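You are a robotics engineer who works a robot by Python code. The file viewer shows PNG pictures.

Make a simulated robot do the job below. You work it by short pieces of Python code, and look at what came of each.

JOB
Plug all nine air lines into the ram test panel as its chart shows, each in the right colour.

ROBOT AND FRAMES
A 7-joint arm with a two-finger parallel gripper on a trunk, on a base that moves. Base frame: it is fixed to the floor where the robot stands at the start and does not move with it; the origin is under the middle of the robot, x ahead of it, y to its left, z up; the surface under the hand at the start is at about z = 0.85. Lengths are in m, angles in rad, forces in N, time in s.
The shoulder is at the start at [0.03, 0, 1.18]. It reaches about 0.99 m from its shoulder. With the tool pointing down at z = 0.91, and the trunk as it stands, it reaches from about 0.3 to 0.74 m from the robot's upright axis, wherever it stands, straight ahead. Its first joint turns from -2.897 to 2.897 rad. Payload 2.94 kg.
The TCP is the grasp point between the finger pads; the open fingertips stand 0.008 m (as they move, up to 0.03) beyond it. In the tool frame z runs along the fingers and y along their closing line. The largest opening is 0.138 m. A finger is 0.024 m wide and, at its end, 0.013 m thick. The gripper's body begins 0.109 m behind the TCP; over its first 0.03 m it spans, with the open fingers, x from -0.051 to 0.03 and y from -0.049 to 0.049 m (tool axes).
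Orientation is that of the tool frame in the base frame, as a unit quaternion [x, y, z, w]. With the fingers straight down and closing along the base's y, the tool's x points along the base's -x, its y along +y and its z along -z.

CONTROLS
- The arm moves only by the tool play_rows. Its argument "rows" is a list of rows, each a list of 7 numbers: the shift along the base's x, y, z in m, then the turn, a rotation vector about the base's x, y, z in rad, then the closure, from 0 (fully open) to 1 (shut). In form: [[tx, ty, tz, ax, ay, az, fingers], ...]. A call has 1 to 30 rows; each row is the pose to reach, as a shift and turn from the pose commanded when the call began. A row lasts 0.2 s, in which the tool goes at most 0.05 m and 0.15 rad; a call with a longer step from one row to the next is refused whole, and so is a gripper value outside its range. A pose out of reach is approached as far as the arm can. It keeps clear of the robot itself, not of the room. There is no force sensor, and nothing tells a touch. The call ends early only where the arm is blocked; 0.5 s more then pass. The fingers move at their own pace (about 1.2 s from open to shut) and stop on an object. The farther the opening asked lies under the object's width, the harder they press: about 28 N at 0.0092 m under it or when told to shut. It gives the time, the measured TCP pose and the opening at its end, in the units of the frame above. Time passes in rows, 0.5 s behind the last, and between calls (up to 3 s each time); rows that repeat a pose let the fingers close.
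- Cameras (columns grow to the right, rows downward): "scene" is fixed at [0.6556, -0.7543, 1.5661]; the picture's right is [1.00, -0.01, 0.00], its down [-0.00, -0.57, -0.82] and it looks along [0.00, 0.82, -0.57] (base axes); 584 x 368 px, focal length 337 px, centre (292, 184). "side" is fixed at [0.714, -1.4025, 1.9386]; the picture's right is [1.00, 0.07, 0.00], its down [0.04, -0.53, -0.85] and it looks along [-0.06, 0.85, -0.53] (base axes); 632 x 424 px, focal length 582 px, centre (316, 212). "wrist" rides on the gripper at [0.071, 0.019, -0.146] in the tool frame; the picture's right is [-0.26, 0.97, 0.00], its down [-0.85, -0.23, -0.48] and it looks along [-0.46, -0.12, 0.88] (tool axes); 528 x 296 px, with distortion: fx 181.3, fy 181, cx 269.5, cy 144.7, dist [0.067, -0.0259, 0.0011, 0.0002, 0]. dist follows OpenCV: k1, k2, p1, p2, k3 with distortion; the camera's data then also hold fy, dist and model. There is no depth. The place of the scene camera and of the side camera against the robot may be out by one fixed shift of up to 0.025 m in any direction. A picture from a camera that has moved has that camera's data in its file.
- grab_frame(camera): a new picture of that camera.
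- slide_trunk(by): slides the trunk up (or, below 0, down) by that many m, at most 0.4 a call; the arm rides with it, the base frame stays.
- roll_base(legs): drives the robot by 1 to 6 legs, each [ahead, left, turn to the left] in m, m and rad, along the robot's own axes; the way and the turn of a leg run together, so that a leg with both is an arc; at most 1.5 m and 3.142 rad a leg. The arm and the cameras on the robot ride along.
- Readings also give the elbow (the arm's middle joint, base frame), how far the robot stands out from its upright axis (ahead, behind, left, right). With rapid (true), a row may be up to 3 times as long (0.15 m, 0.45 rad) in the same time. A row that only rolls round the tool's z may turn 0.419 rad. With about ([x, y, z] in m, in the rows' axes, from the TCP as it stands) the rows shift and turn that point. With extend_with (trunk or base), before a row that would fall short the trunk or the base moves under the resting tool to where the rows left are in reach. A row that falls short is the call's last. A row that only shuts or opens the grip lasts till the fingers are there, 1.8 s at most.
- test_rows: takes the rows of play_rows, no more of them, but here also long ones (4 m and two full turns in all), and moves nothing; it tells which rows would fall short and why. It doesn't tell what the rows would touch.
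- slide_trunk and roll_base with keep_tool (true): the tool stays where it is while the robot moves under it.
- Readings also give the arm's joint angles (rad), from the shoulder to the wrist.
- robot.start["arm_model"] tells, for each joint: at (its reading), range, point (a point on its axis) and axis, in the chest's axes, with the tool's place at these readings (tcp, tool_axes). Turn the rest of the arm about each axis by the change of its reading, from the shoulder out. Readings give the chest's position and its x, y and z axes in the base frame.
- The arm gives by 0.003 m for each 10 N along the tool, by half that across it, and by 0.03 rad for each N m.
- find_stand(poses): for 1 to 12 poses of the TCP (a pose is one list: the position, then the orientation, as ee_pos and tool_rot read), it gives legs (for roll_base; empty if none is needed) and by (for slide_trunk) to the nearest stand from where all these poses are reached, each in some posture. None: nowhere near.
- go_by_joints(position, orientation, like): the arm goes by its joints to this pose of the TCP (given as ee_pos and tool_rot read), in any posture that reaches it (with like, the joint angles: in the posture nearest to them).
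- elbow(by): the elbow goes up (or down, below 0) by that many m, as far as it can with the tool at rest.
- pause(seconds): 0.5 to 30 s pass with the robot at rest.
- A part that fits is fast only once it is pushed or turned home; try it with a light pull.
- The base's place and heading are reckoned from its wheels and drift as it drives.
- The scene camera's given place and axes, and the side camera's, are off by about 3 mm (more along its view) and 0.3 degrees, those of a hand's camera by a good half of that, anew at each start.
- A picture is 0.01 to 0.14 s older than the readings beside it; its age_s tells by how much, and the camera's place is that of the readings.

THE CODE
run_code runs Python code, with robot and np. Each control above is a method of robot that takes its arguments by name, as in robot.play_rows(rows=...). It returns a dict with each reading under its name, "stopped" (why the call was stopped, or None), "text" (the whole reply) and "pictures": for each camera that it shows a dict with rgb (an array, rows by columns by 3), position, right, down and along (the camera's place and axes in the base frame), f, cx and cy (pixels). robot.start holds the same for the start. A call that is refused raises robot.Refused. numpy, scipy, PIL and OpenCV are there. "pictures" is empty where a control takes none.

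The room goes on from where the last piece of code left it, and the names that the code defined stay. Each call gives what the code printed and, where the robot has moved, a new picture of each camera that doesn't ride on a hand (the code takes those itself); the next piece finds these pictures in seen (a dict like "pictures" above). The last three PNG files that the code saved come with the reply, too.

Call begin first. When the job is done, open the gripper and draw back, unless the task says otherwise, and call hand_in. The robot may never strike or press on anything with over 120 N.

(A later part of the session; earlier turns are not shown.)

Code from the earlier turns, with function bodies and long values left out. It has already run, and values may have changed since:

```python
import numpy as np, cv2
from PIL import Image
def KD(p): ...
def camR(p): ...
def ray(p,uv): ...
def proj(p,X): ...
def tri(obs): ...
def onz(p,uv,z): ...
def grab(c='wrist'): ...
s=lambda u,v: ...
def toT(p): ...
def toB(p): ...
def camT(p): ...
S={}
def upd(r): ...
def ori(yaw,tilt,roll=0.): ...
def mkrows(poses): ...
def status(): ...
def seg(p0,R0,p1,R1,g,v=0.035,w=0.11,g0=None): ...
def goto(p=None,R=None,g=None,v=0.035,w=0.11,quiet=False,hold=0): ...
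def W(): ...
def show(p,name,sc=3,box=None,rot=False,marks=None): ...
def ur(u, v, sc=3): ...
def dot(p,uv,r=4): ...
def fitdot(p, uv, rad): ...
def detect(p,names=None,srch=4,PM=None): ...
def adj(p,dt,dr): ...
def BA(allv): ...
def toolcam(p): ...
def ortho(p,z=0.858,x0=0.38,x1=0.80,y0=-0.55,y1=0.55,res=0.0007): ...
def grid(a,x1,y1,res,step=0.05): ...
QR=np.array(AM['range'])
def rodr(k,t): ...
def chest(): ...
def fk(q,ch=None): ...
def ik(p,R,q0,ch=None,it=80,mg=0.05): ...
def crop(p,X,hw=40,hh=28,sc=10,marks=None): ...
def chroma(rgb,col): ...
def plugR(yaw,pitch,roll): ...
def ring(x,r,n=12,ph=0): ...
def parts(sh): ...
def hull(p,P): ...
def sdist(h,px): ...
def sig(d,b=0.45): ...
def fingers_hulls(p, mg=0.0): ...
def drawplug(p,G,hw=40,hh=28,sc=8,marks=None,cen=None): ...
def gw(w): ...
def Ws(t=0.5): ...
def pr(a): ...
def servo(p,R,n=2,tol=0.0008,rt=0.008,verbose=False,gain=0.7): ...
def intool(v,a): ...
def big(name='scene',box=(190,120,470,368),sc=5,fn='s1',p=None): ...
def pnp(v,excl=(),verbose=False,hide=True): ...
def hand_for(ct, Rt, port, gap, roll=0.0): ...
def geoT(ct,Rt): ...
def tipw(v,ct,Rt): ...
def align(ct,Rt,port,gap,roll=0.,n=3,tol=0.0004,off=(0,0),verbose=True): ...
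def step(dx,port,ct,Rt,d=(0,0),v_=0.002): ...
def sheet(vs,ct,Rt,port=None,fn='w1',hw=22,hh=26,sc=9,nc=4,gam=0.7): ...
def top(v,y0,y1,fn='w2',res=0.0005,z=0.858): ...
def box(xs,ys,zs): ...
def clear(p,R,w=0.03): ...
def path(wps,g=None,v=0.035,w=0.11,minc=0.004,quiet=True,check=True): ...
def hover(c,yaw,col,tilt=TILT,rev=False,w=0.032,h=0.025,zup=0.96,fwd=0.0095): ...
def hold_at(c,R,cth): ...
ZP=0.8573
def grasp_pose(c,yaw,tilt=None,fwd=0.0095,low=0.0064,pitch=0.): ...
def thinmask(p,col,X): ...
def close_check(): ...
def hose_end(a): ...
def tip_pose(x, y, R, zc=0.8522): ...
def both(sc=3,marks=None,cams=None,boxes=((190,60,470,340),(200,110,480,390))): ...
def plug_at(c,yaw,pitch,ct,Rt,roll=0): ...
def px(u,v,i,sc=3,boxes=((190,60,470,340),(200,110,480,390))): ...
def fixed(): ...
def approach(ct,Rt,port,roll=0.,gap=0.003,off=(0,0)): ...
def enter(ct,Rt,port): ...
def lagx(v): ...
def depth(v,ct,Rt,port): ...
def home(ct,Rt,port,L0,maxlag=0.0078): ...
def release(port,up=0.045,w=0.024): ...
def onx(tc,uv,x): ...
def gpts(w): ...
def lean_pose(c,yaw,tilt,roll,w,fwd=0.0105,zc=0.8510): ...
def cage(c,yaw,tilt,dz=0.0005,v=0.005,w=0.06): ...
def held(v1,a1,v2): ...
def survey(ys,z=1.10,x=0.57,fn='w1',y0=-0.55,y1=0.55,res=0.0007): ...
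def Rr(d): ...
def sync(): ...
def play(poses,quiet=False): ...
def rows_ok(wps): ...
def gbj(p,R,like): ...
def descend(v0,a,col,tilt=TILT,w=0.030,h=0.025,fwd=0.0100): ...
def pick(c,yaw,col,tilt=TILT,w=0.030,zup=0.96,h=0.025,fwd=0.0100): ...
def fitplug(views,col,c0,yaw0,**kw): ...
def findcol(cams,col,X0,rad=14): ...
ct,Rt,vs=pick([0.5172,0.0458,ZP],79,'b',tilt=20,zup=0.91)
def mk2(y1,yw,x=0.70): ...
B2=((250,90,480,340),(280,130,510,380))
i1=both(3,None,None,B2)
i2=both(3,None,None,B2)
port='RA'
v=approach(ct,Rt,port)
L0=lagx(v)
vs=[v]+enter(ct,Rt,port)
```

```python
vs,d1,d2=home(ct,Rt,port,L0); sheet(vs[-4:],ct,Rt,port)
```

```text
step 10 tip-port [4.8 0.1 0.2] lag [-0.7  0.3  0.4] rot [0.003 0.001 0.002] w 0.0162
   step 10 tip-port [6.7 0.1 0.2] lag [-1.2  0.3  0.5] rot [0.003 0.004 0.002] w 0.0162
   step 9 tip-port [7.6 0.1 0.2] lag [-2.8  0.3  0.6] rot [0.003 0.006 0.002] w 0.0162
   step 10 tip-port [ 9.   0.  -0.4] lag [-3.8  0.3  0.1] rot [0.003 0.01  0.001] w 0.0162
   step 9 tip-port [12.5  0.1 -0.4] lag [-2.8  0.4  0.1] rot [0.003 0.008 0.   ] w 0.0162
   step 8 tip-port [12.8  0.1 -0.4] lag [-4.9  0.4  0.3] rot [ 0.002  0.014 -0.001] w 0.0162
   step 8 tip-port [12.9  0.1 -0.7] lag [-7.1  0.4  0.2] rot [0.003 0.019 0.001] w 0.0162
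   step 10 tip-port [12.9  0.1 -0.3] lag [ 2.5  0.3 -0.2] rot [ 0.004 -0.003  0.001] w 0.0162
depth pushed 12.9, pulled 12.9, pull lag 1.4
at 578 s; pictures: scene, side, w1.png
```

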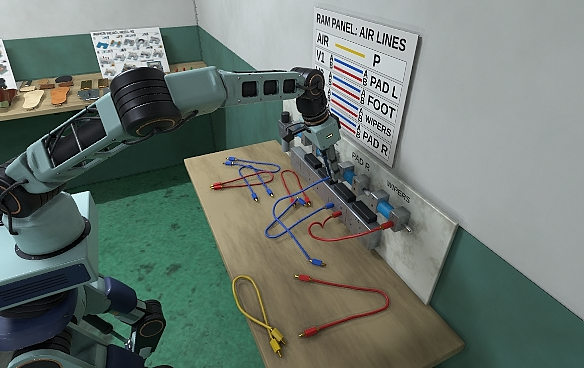

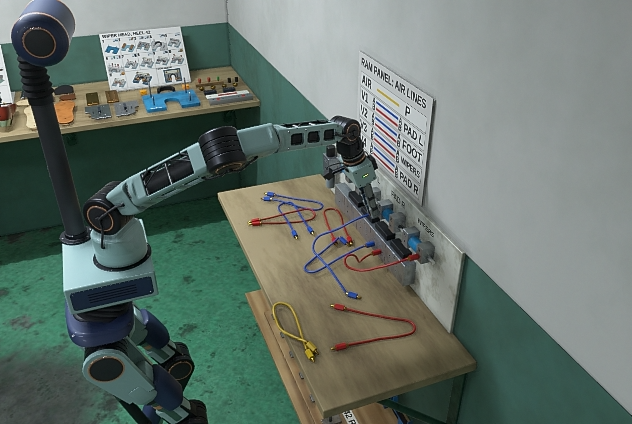

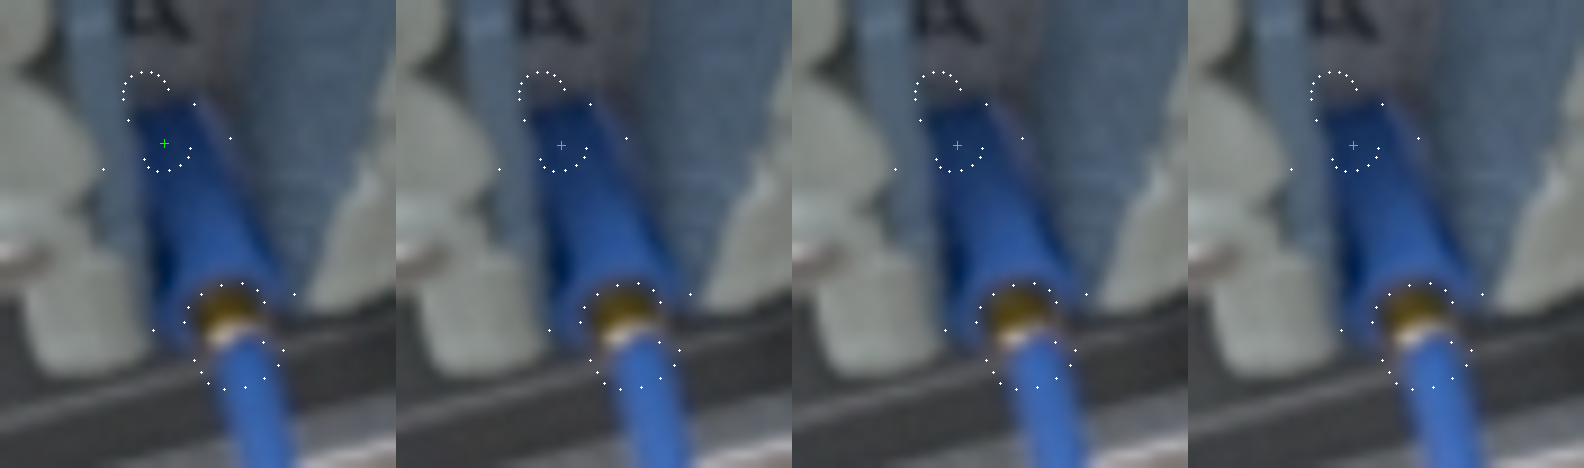

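```python
release(port)
path([([0.66,-0.12,1.12],None),([0.60,-0.19,1.06],ori(-15,10))],v=0.03); goto(g=gw(0.05),quiet=True)
v=pnp(Ws()); show(v,'w1',rot=True,sc=3); top(v,-0.42,0.05,'w2'); print(status())
```

```text
t=583.1 p=[ 0.5995 -0.1896  1.0607] err_mm=[-0.5  0.4  0.7] roterr=[ 0.004  0.002 -0.001] w=0.0495 q=[ 0.97  0.82  1.09  1.44 -0.8   1.16  0.45]
at 583 s; pictures: scene, side, w1.png, w2.png
```

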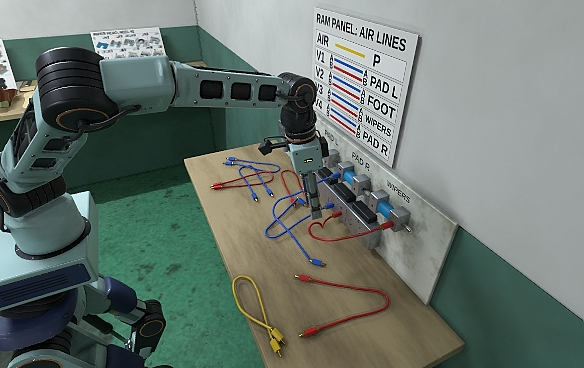

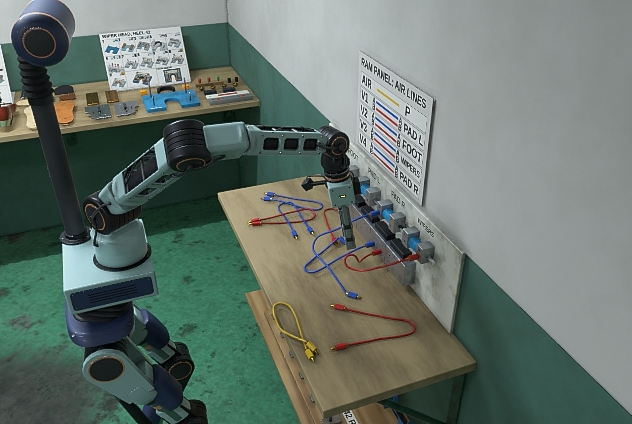

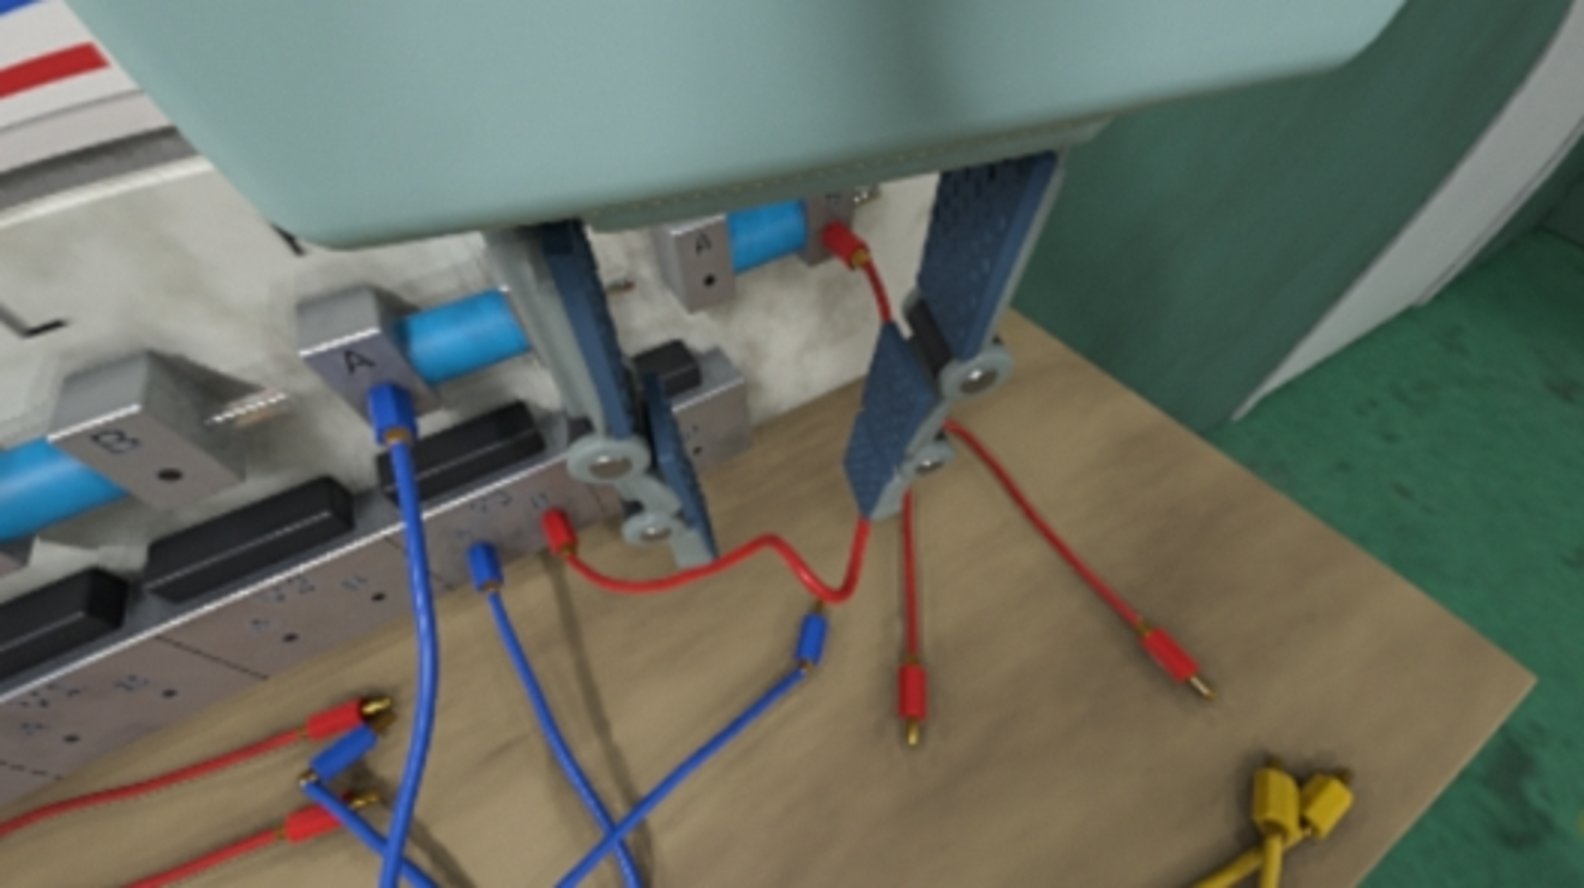

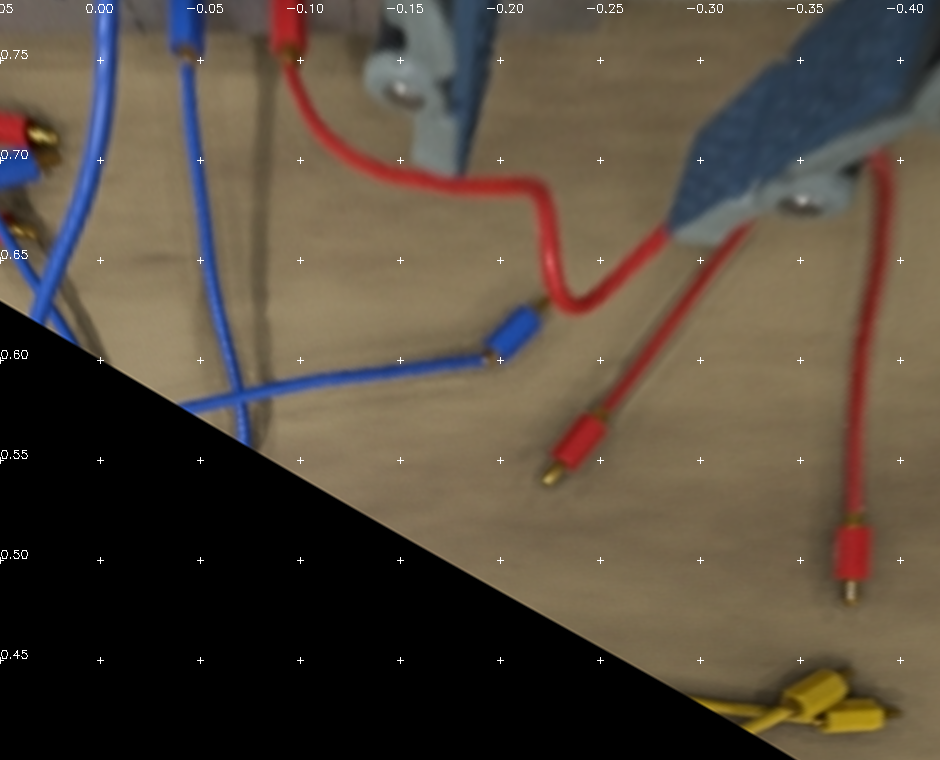

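```python
def hover2(c,yaw,col,tilt=20,w=0.030,h=0.025,via=None,fwd=0.010,pit=0.06,pre=0.12):
    p,R=grasp_pose(c,yaw,tilt,fwd=fwd); print('clear at grasp',clear(p,R,w))
    goto(g=gw(w),quiet=True); ph=p+[0,0,h]
    wp=list(via or [])+[(ph-R[:,2]*pre,R),(ph,R)]
    t=rows_ok([(a if a is not None else S['cp'],b if b is not None else S['cR']) for a,b in wp]+[(p,R)])
    if 'every row' not in t: raise RuntimeError(t)
    path(wp[:-1]); path(wp[-1:],v=0.02)
    v=Ws(); a,e,G=fitplug([v],col,c,yaw,sd=(.01,.01,.0002,.3,.005,.02),iters=(2.5,1.5,0.8,0.5)); print(pr(a),round(e,3),status())
    Image.fromarray(drawplug(v,G,60,45,8)).save('w1.png'); show(v,'w2',rot=True,sc=2)
    return v,a,G
v0,a,G=hover2([0.614,-0.208,ZP],-44,'b',via=[([0.555,-0.17,1.06],ori(-44,20))])
```

```text
clear at grasp (0.0334, 'kn')
c=[ 0.6134 -0.2058  0.8573] ypr=[-45.4  -0.    0.1] 0.072 t=587.8 p=[ 0.6081 -0.2003  0.908 ] err_mm=[ 2.4 -0.3 -0.2] roterr=[ 0.001 -0.    -0.004] w=0.0295 q=[ 0.75  0.87  0.7   1.67 -1.16  0.73  1.34]
at 588 s; pictures: scene, side, w1.png, w2.png
```

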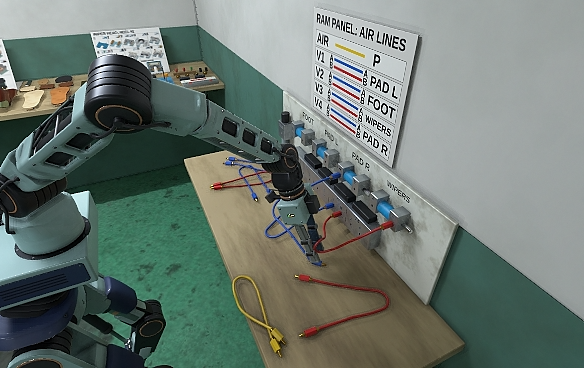

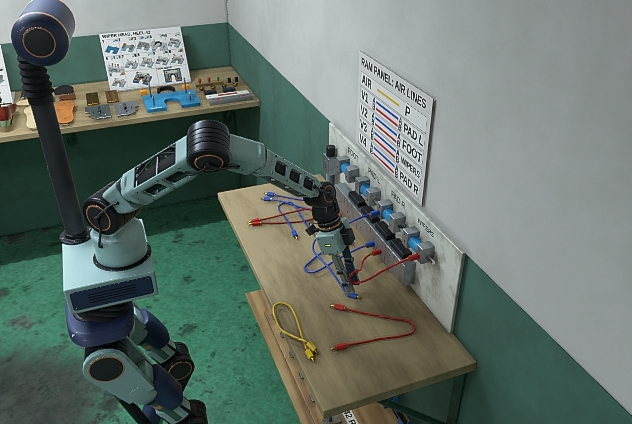

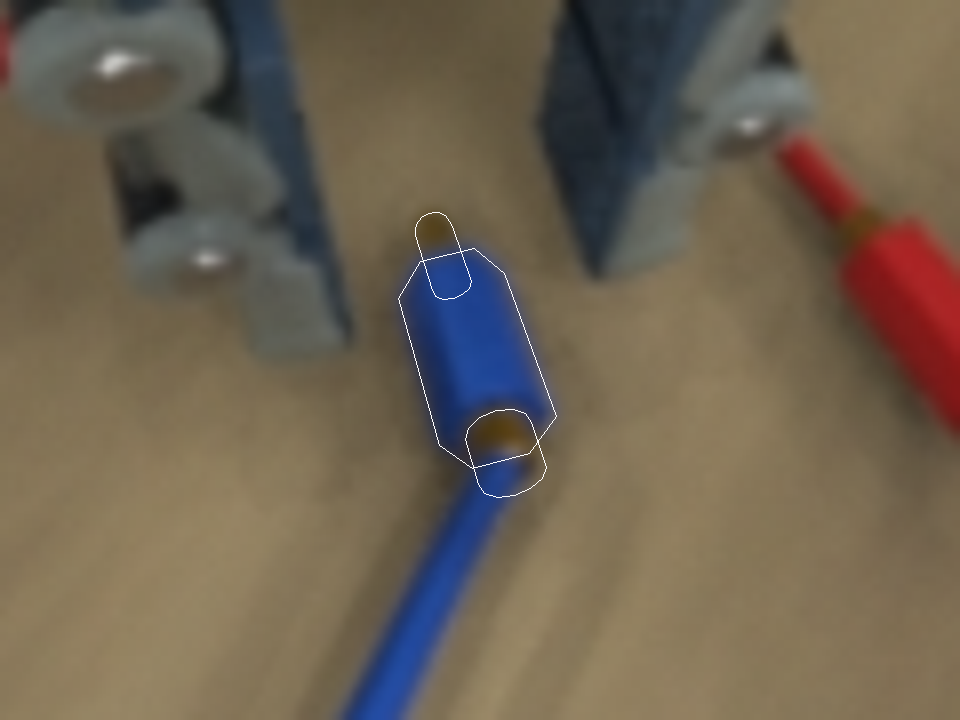

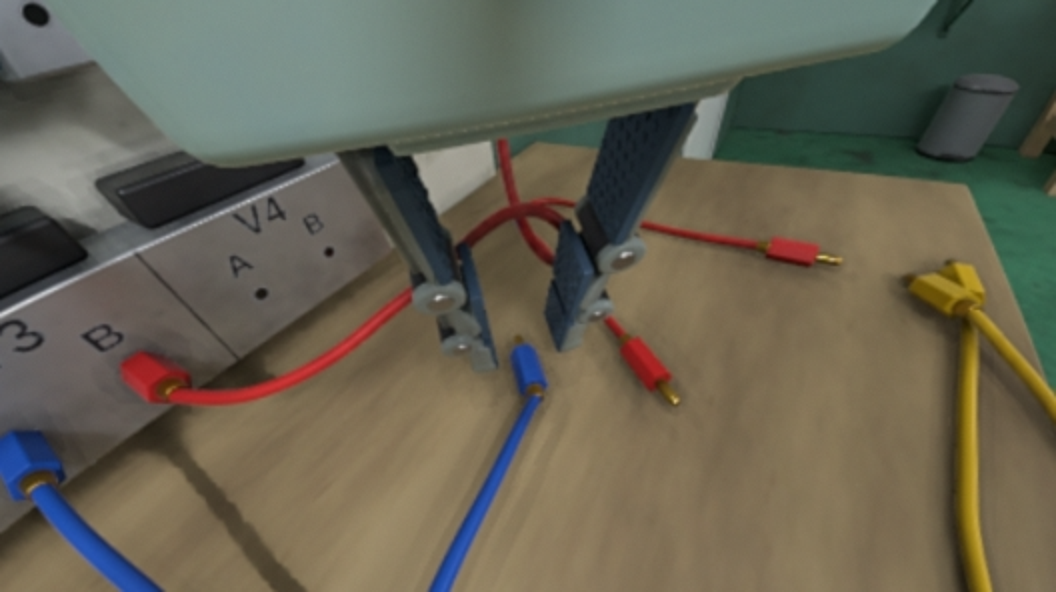

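```python
ct,Rt,vs=descend(v0,a,'b'); print(ct); sheet(vs[1:],ct,Rt,hw=30,hh=34); show(vs[-1],'w2',rot=True,sc=2)
```

```text
low c=[ 0.6132 -0.207   0.8573] ypr=[-45.9  -0.    0.1] 0.085 corner z 0.8526 [-0.0015  0.0001  0.03  ]
closed t=593.4 p=[ 0.6051 -0.1978  0.8849] err_mm=[ 2.  -0.   1.2] roterr=[ 0.006  0.002 -0.001] w=0.0159 q=[ 0.73  0.91  0.68  1.67 -1.2   0.72  1.4 ]
[-0.0015  0.0008  0.03  ]
at 593 s; pictures: scene, side, w1.png, w2.png
```

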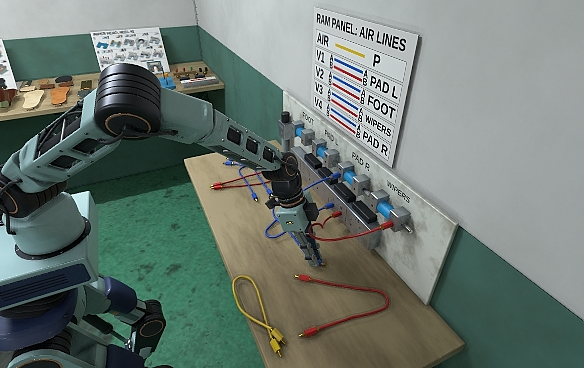

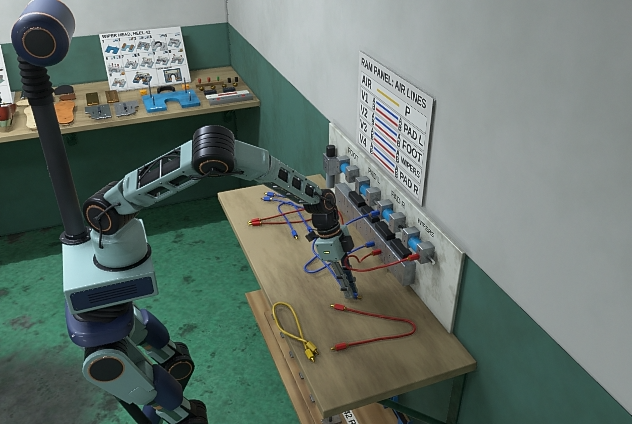

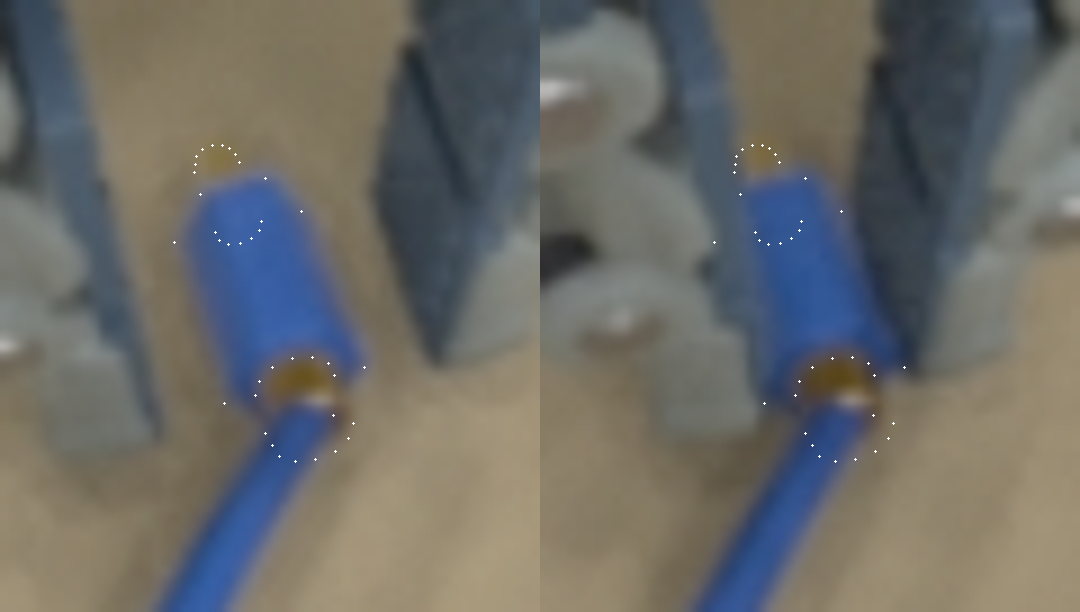

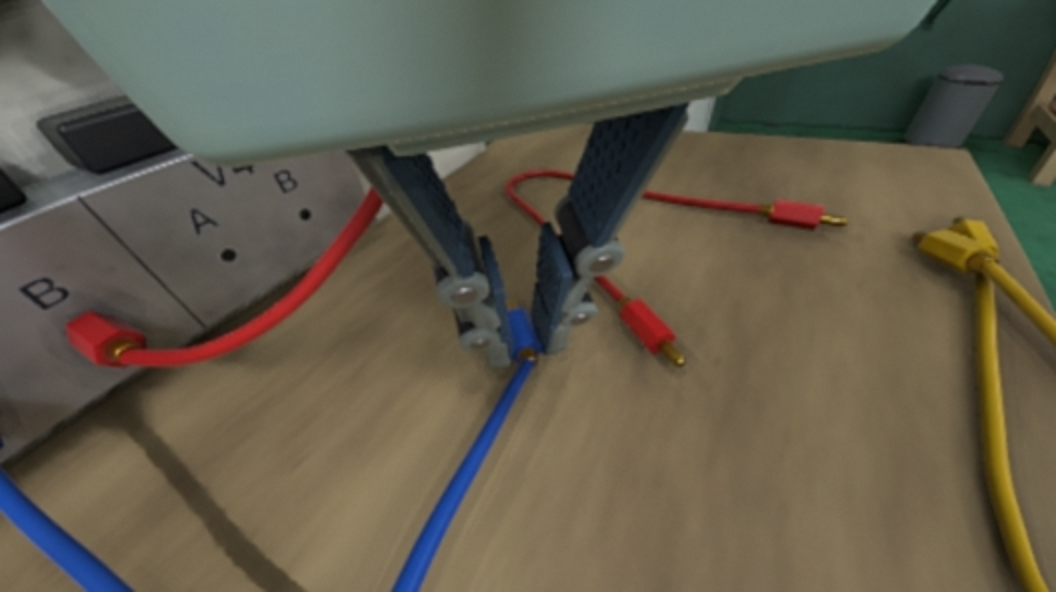

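```python
def regrip(a,col,dz=0.0016,w=0.024,d=(0,0)):
    goto(g=gw(w),quiet=True); goto(S['cp']+[d[0],d[1],-dz],quiet=True); v1=Ws()
    a1,e,G1=fitplug([v1],col,a[:3],np.degrees(a[3]),iters=(1.5,.8,.5)); cz=(v1['tp']+v1['tR']@[.012,0,.03])[2]
    print('low',pr(a1),round(e,3),'corner z',round(cz,4),intool(v1,a1)[0])
    v2=close_check(); ct,Rt=held(v1,a1,v2); return ct,Rt,[v1,v2]
ct,Rt,vs=regrip(a,'b',0.002); print(ct); sheet(vs,ct,Rt,hw=30,hh=34)
```

```text
low c=[ 0.6138 -0.205   0.8573] ypr=[-46.8  -0.    0. ] 0.08 corner z 0.85 [-0.0031  0.0014  0.0276]
closed t=596.9 p=[ 0.6045 -0.1971  0.8816] err_mm=[ 1.3  0.7 -0.1] roterr=[ 0.006  0.002 -0.001] w=0.0161 q=[ 0.73  0.91  0.68  1.67 -1.21  0.72  1.41]
[-0.0031  0.0008  0.0276]
at 597 s; pictures: scene, side, w1.png
```

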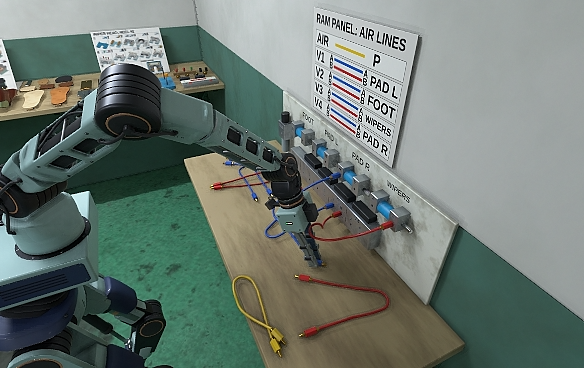

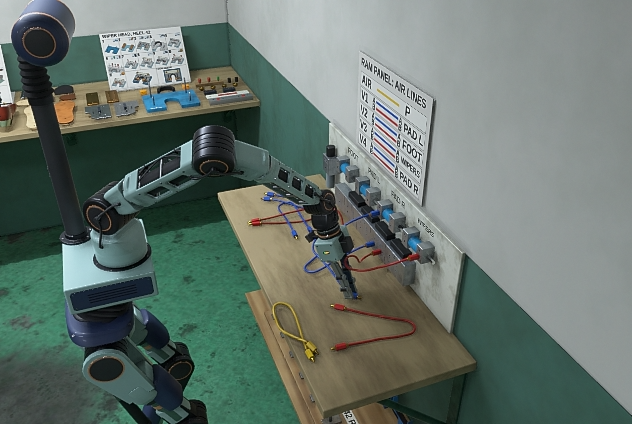

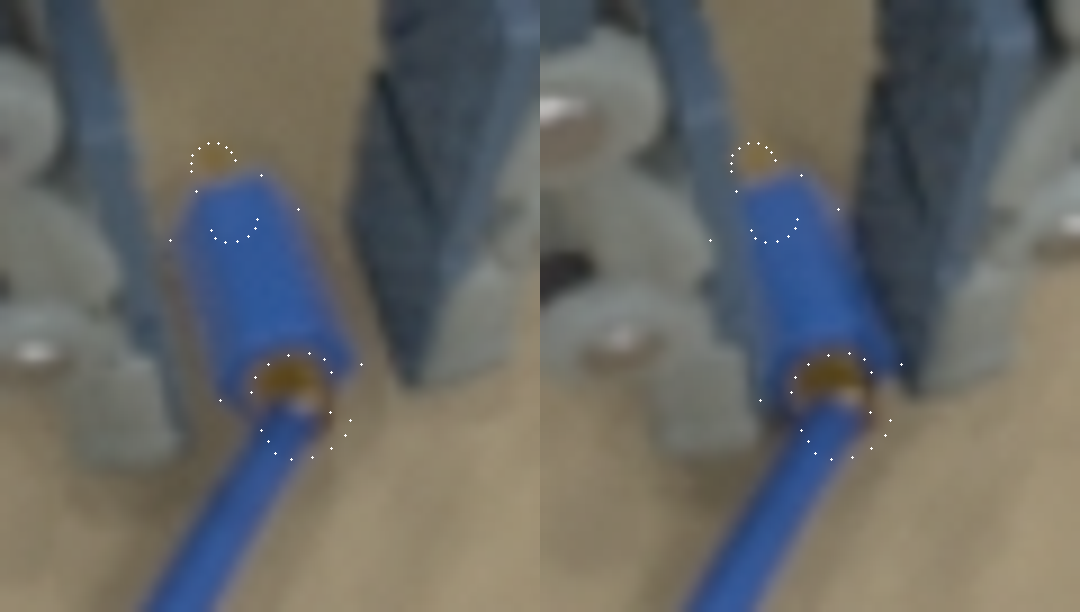

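```python
w=[plug_at([0.612,-0.203,0.875],-45,0,ct,Rt),plug_at([0.585,-0.175,0.975],-35,0,ct,Rt),plug_at([0.62,-0.16,0.985],-10,0,ct,Rt),plug_at([0.705,-0.16,0.975],0,0,ct,Rt),plug_at([0.712,-0.156,0.9017],0,0,ct,Rt)]
print(rows_ok(w),[clear(p,R,0.016) for p,R in w]); path(w,v=0.015,w=0.08); v=Ws(); print(status()); show(v,'w2',rot=True,sc=3); sheet([v],ct,Rt,hw=30,hh=34)
B3=((250,160,420,300),(290,200,460,340)); Image.fromarray(both(4,None,None,B3)).save('s1.png')
```

```text
every row is in reach [(0.0502, 'kn'), (0.1454, 'tip'), (0.117, 'tip'), (0.0354, 'tip'), (0.0284, 'tip')]
t=603.4 p=[ 0.7009 -0.1559  0.9266] err_mm=[ 1.2  0.9 -0.1] roterr=[-0.005 -0.004 -0.005] w=0.0161 q=[ 0.8   1.12  0.98  1.34 -1.07  0.85  0.35]
at 603 s; pictures: scene, side, w2.png, w1.png, s1.png
```

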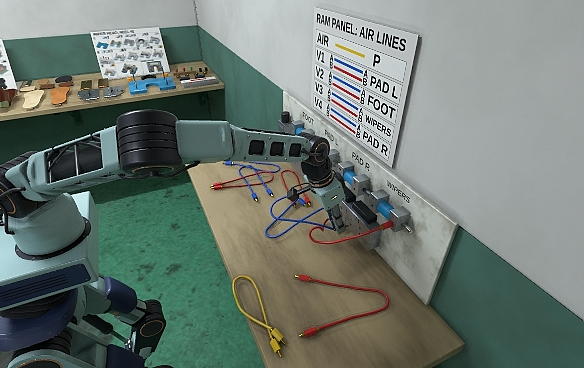

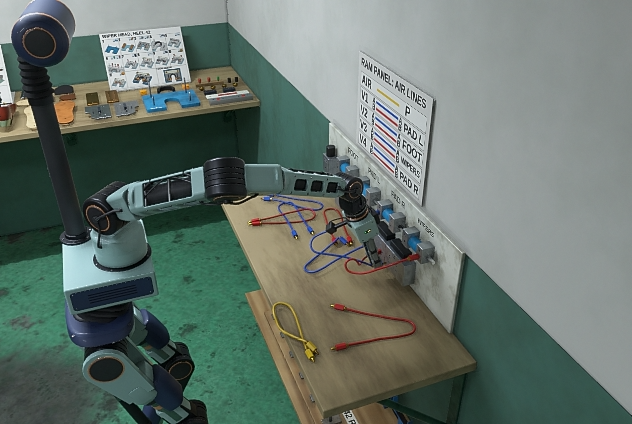

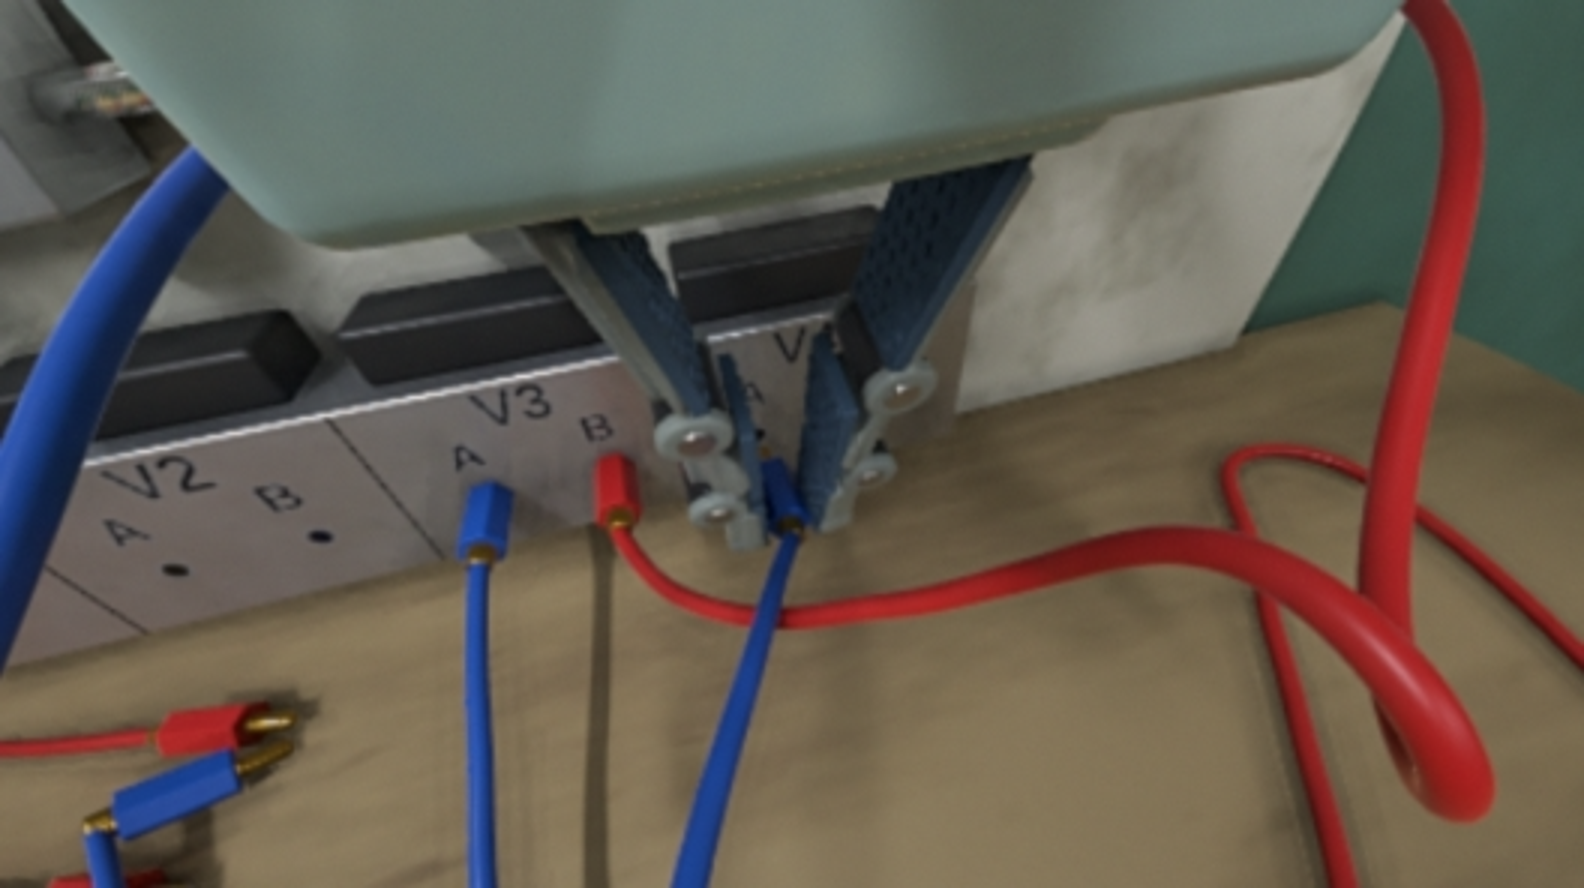

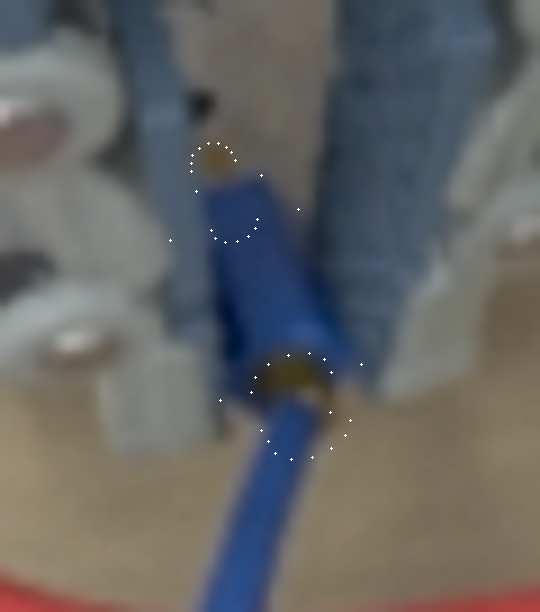

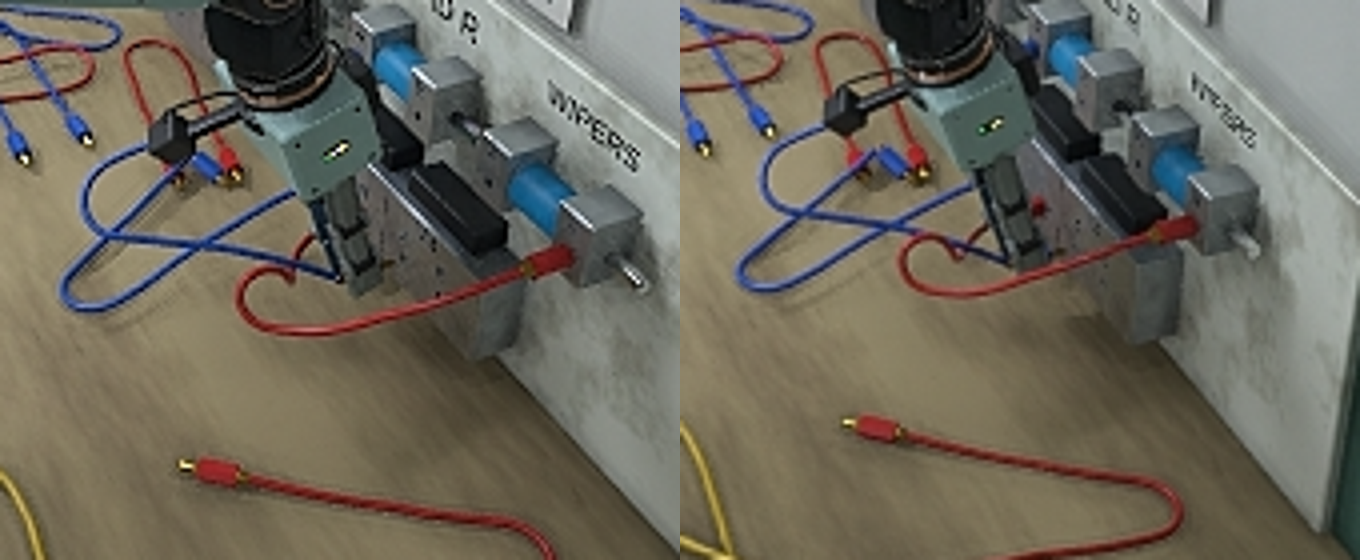

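```python
port='V4A'; v=approach(ct,Rt,port); L0=lagx(v); vs=[v]+enter(ct,Rt,port)
if depth(vs[-1],ct,Rt,port)>0.002:
    vs2,d1,d2=home(ct,Rt,port,L0); vs+=vs2[-1:]
sheet(vs,ct,Rt,port)
```

```text
clear at home (0.0036, 'tip')
   align 2 [-0.16 -0.04 -0.66] [0.004 0.004 0.006]
   align 2 [0.42 0.69 0.67] [0.003 0.005 0.007]
   align 2 [-0.25 -0.16 -0.42] [0.003 0.006 0.006]
   step 2 tip-port [1.1 0.4 0.7] lag [1.2 0.2 0.9] rot [-0.003 -0.006 -0.005] w 0.0161
   step 2 tip-port [3.5 0.7 0.3] lag [0.3 0.4 0.8] rot [-0.     0.002 -0.004] w 0.0161
   step 2 tip-port [6.  0.3 0.6] lag [0.3 0.1 1.1] rot [-0.001  0.001 -0.006] w 0.0161
   step 2 tip-port [7.6 0.8 0.3] lag [-0.4  0.4  1. ] rot [-0.     0.007 -0.001] w 0.0161
   step 2 tip-port [7.9 0.2 0.3] lag [-2.7 -0.2  1. ] rot [ 0.     0.007 -0.004] w 0.0161
   step 2 tip-port [11.   0.2 -0.4] lag [-2.  -0.1  0.4] rot [-0.001  0.009 -0.004] w 0.0161
   step 2 tip-port [13.2  0.7 -0.5] lag [-2.3  0.4  0.3] rot [-0.002  0.01  -0.005] w 0.0161
   step 2 tip-port [12.9  0.2  0.1] lag [-4.9 -0.1  1.2] rot [-0.003  0.017 -0.003] w 0.0161
   step 2 tip-port [13.1  0.1 -0.5] lag [-7.1 -0.3  0.8] rot [ 0.     0.024 -0.004] w 0.0161
   step 2 tip-port [13.2  0.2  0.1] lag [ 2.9 -0.   0.5] rot [-0.002 -0.001 -0.005] w 0.0161
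depth pushed 13.1, pulled 13.2, pull lag 1.5
at 620 s; pictures: scene, side, w1.png
```

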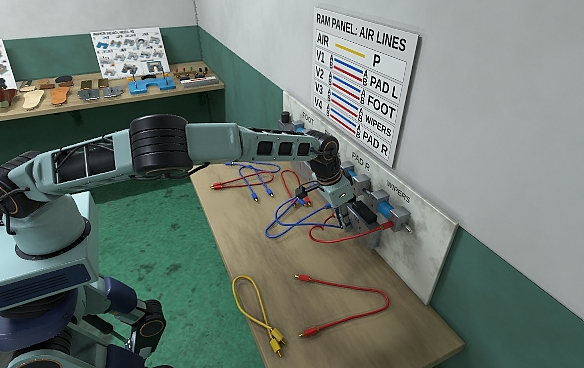

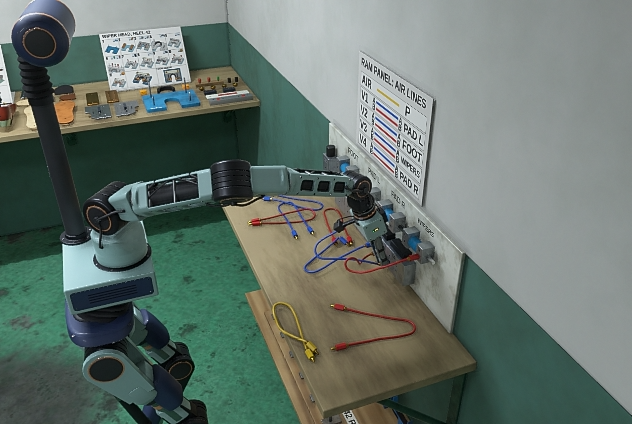

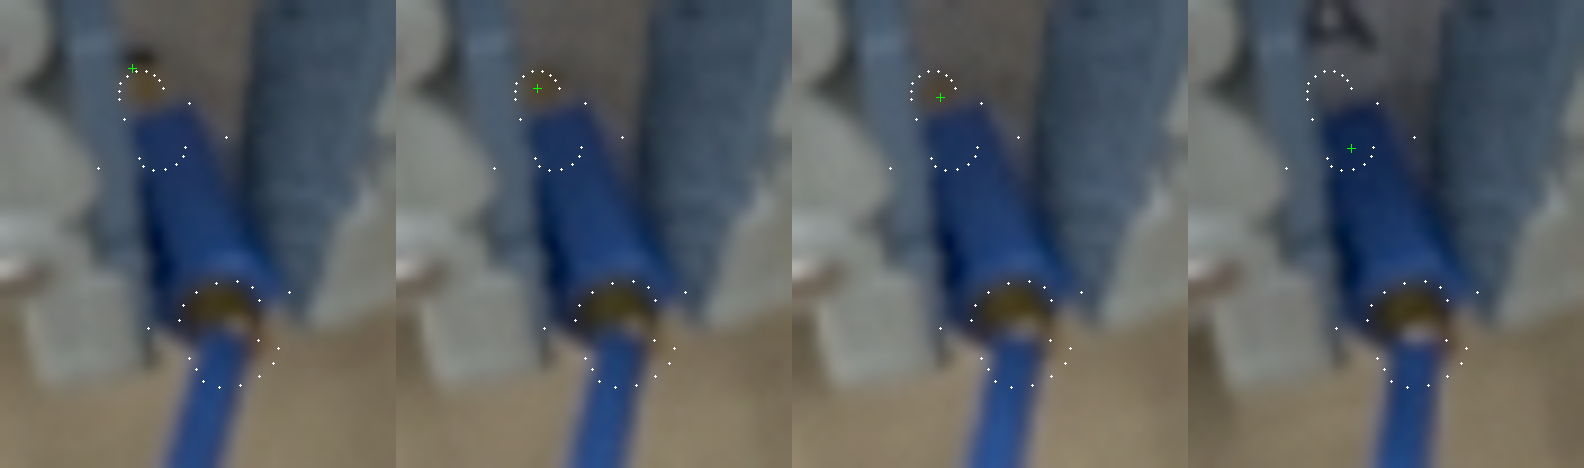

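```python
release(port); path([(S['cp']-S['cR'][:,2]*0.10,None)],v=0.025); v=Ws(); show(v,'w3',rot=True,sc=2)
print(QR)
c=np.array([0.505,-0.377,ZP]); p,R=grasp_pose(c,179,20,fwd=0.01)
via=[([0.56,-0.28,1.12],ori(45,10)),([0.52,-0.37,1.05],ori(120,15))]
print(rows_ok(via+[(p+[0,0,0.025]-R[:,2]*0.1,R),(p,R)]))
```

```text
[[-2.8623  2.8623]
 [-1.4661  2.0595]
 [-2.5656  2.5656]
 [ 0.0349  2.5656]
 [-2.8623  2.8623]
 [-2.0071  2.0071]
 [-3.002   3.002 ]]
would fall short: row 3, 4 (row 3: joint 6 at its end (1 is at the shoulder); short by 0.041 m and 0.733 rad; another posture of the arm reaches the last pose; with extend_with the robot looks for a place from which the rows are in reach)
at 624 s; pictures: scene, side, w3.png
```

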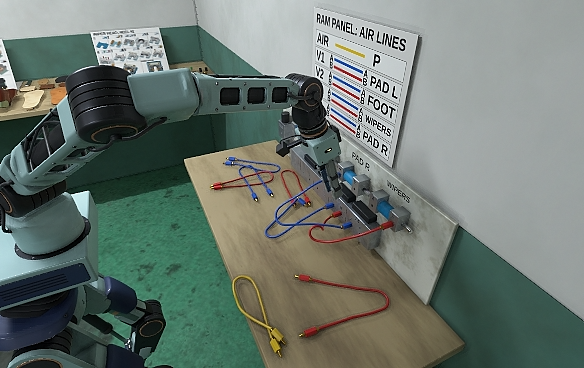

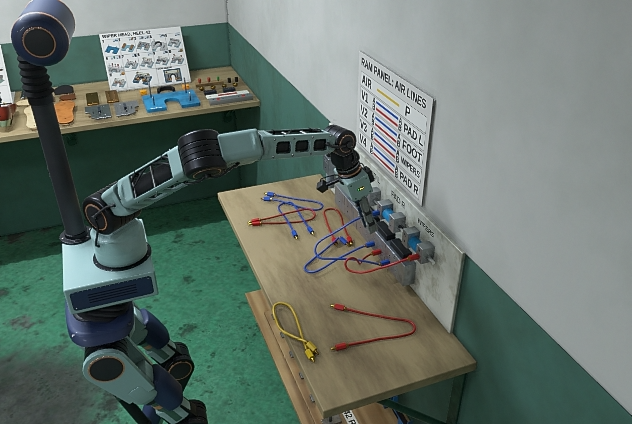

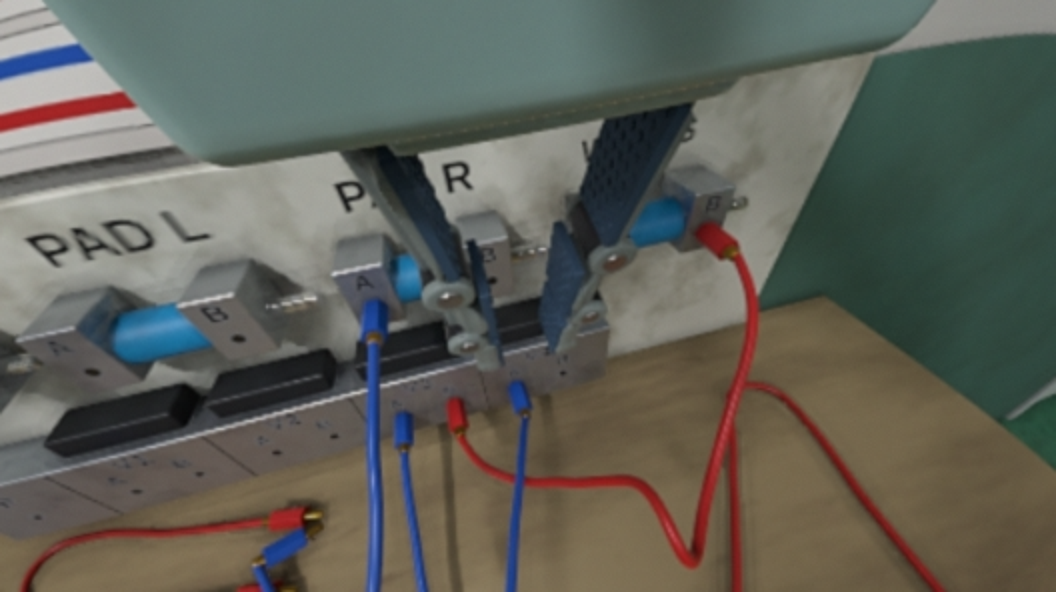

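```python
print(S['r'].keys()); print(S['q'])
rng=np.random.default_rng(0); sols=[]
for k in range(80):
    q0=rng.uniform(QR[:,0],QR[:,1]); q,ok=ik(p,R,q0)
    if ok:
        m=np.minimum(q-QR[:,0],QR[:,1]-q).min(); el=fk(q)[2][3]; sols.append((round(m,2),np.round(q,2),np.round(el,2)))
for s in sorted(sols,key=lambda s:-s[0])[:14]: print(s)
```

```text
dict_keys(['stopped', 'text', 'time_s', 'ee_pos', 'tool_rot', 'gripper_width', 'joint angles', 'elbow', 'trunk travel left (down, up)', 'robot x, y, heading', 'stands out', 'chest position', 'chest axes', 'pictures'])
[ 0.894  0.918  1.133  1.356 -0.918  1.038  0.272]
(np.float64(0.51), array([ 0.43,  1.3 , -0.47,  0.68,  0.25,  1.5 ,  2.47]), array([ 0.35, -0.16,  1.23]))
(np.float64(0.5), array([ 0.46,  1.28, -0.36,  0.69,  0.15,  1.49,  2.51]), array([ 0.34, -0.17,  1.23]))
(np.float64(0.5), array([ 0.42,  1.3 , -0.49,  0.68,  0.27,  1.5 ,  2.46]), array([ 0.35, -0.16,  1.23]))
(np.float64(0.5), array([ 0.41,  1.31, -0.54,  0.68,  0.32,  1.51,  2.45]), array([ 0.35, -0.16,  1.22]))
(np.float64(0.48), array([ 0.37,  1.33, -0.66,  0.68,  0.43,  1.52,  2.41]), array([ 0.35, -0.15,  1.22]))
(np.float64(0.43), array([ 0.3 ,  1.4 , -0.97,  0.69,  0.73,  1.58,  2.32]), array([ 0.36, -0.13,  1.2 ]))
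(np.float64(0.42), array([ 0.77,  1.32,  0.62,  0.68,  2.38, -1.59, -0.34]), array([ 0.3 , -0.23,  1.22]))
(np.float64(0.39), array([ 0.28,  1.44, -1.1 ,  0.68, -2.29, -1.61, -0.85]), array([ 0.37, -0.13,  1.19]))
(np.float64(0.38), array([ 0.27,  1.46, -1.15,  0.68,  0.9 ,  1.63,  2.28]), array([ 0.37, -0.13,  1.18]))
(np.float64(0.36), array([ 0.83,  1.37,  0.86,  0.69,  2.17, -1.65, -0.29]), array([ 0.29, -0.25,  1.21]))
(np.float64(0.34), array([ 0.26,  1.5 , -1.27,  0.68, -2.12, -1.66, -0.89]), array([ 0.37, -0.12,  1.17]))
(np.float64(0.33), array([ 0.25,  1.51, -1.31,  0.68,  1.06,  1.67,  2.25]), array([ 0.37, -0.12,  1.17]))
(np.float64(0.32), array([ 0.86,  1.41,  0.98,  0.68,  2.05, -1.68, -0.27]), array([ 0.29, -0.25,  1.2 ]))
(np.float64(0.3), array([ 0.66,  1.27,  0.25,  0.68, -0.42,  1.52,  2.7 ]), array([ 0.31, -0.21,  1.23]))
at 624 s; pictures: none, as the robot has not moved
```

```python
via=[([0.58,-0.24,1.12],ori(-60,12)),([0.54,-0.34,1.06],ori(-125,15))]
print(rows_ok(via+[(p+[0,0,0.025]-R[:,2]*0.1,R),(p,R)]))
v0,a,G=hover2(c,180,'r',via=via,pre=0.08)
```

```text
would fall short: row 3, 4 (row 3: the arm is stretched; short by 0.02 m and 1.466 rad; another posture of the arm reaches the last pose; with extend_with the robot looks for a place from which the rows are in reach)
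clear at grasp (0.0334, 'kn')
Traceback (most recent call last):
  File "code104", line 3, in <module>
    v0,a,G=hover2(c,180,'r',via=via,pre=0.08)
           ~~~~~~^^^^^^^^^^^^^^^^^^^^^^^^^^^^
  File "code97", line 6, in hover2
    if 'every row' not in t: raise RuntimeError(t)
                             ^^^^^^^^^^^^^^^^^^^^^
RuntimeError: would fall short: row 3, 4, 5 (row 3: the arm is stretched; short by 0.023 m and 1.344 rad; another posture of the arm reaches the last pose; with extend_with the robot looks for a place from which the rows are in reach)
at 625 s; pictures: scene, side
```

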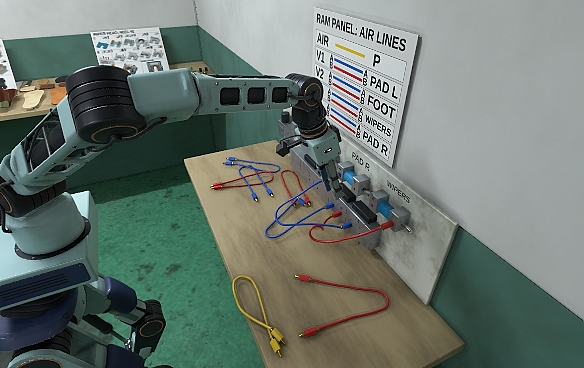

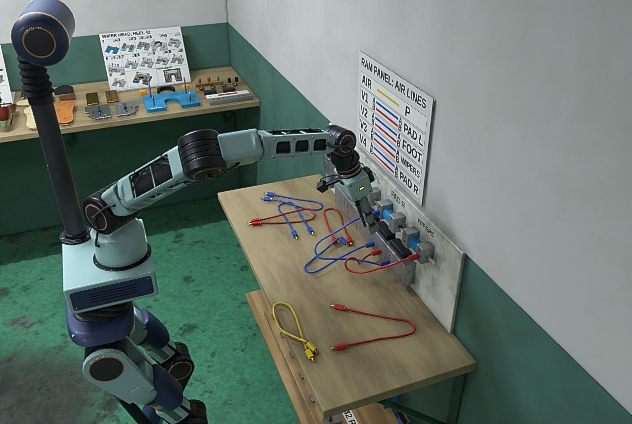

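```python
print(rows_ok(via)); path(via); print(status())
print(rows_ok([(p+[0,0,0.025]-R[:,2]*0.08,R),(p,R)]))
```

```text
every row is in reach
t=629.6 p=[ 0.5395 -0.3398  1.061 ] err_mm=[-0.5  0.2  1. ] roterr=[ 0.002  0.002 -0.007] w=0.0301 q=[ 0.78  0.84  0.61  1.1  -0.7   1.44  2.  ]
would fall short: row 1 (row 1: the arm is stretched; short by 0.007 m and 0.07 rad; another posture of the arm reaches the last pose; with extend_with the robot looks for a place from which the rows are in reach)
at 630 s; pictures: scene, side
```

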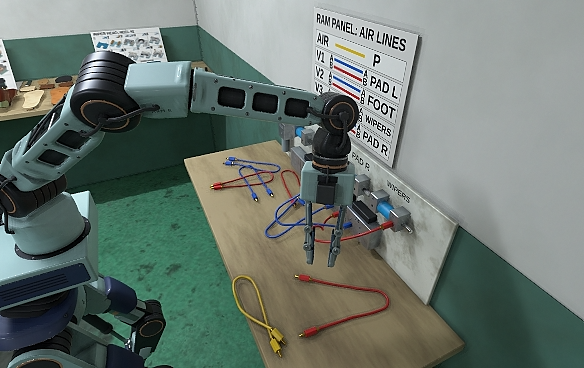

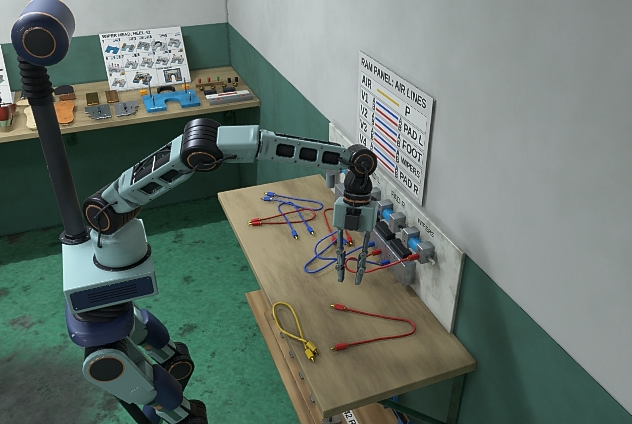

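```python
via=[([0.51,-0.37,0.96],ori(-160,15))]
v0,a,G=hover2(c,180,'r',via=via,pre=0.001)
```

```text
clear at grasp (0.0334, 'kn')
c=[ 0.504  -0.3799  0.8573] ypr=[176.4  -0.    0. ] 0.056 t=633.4 p=[ 0.5171 -0.3777  0.9082] err_mm=[ 0.6 -0.7  0. ] roterr=[ 0.005  0.002 -0.001] w=0.0301 q=[ 0.7   1.25  0.39  0.68 -0.54  1.58  2.71]
at 633 s; pictures: scene, side, w1.png, w2.png
```

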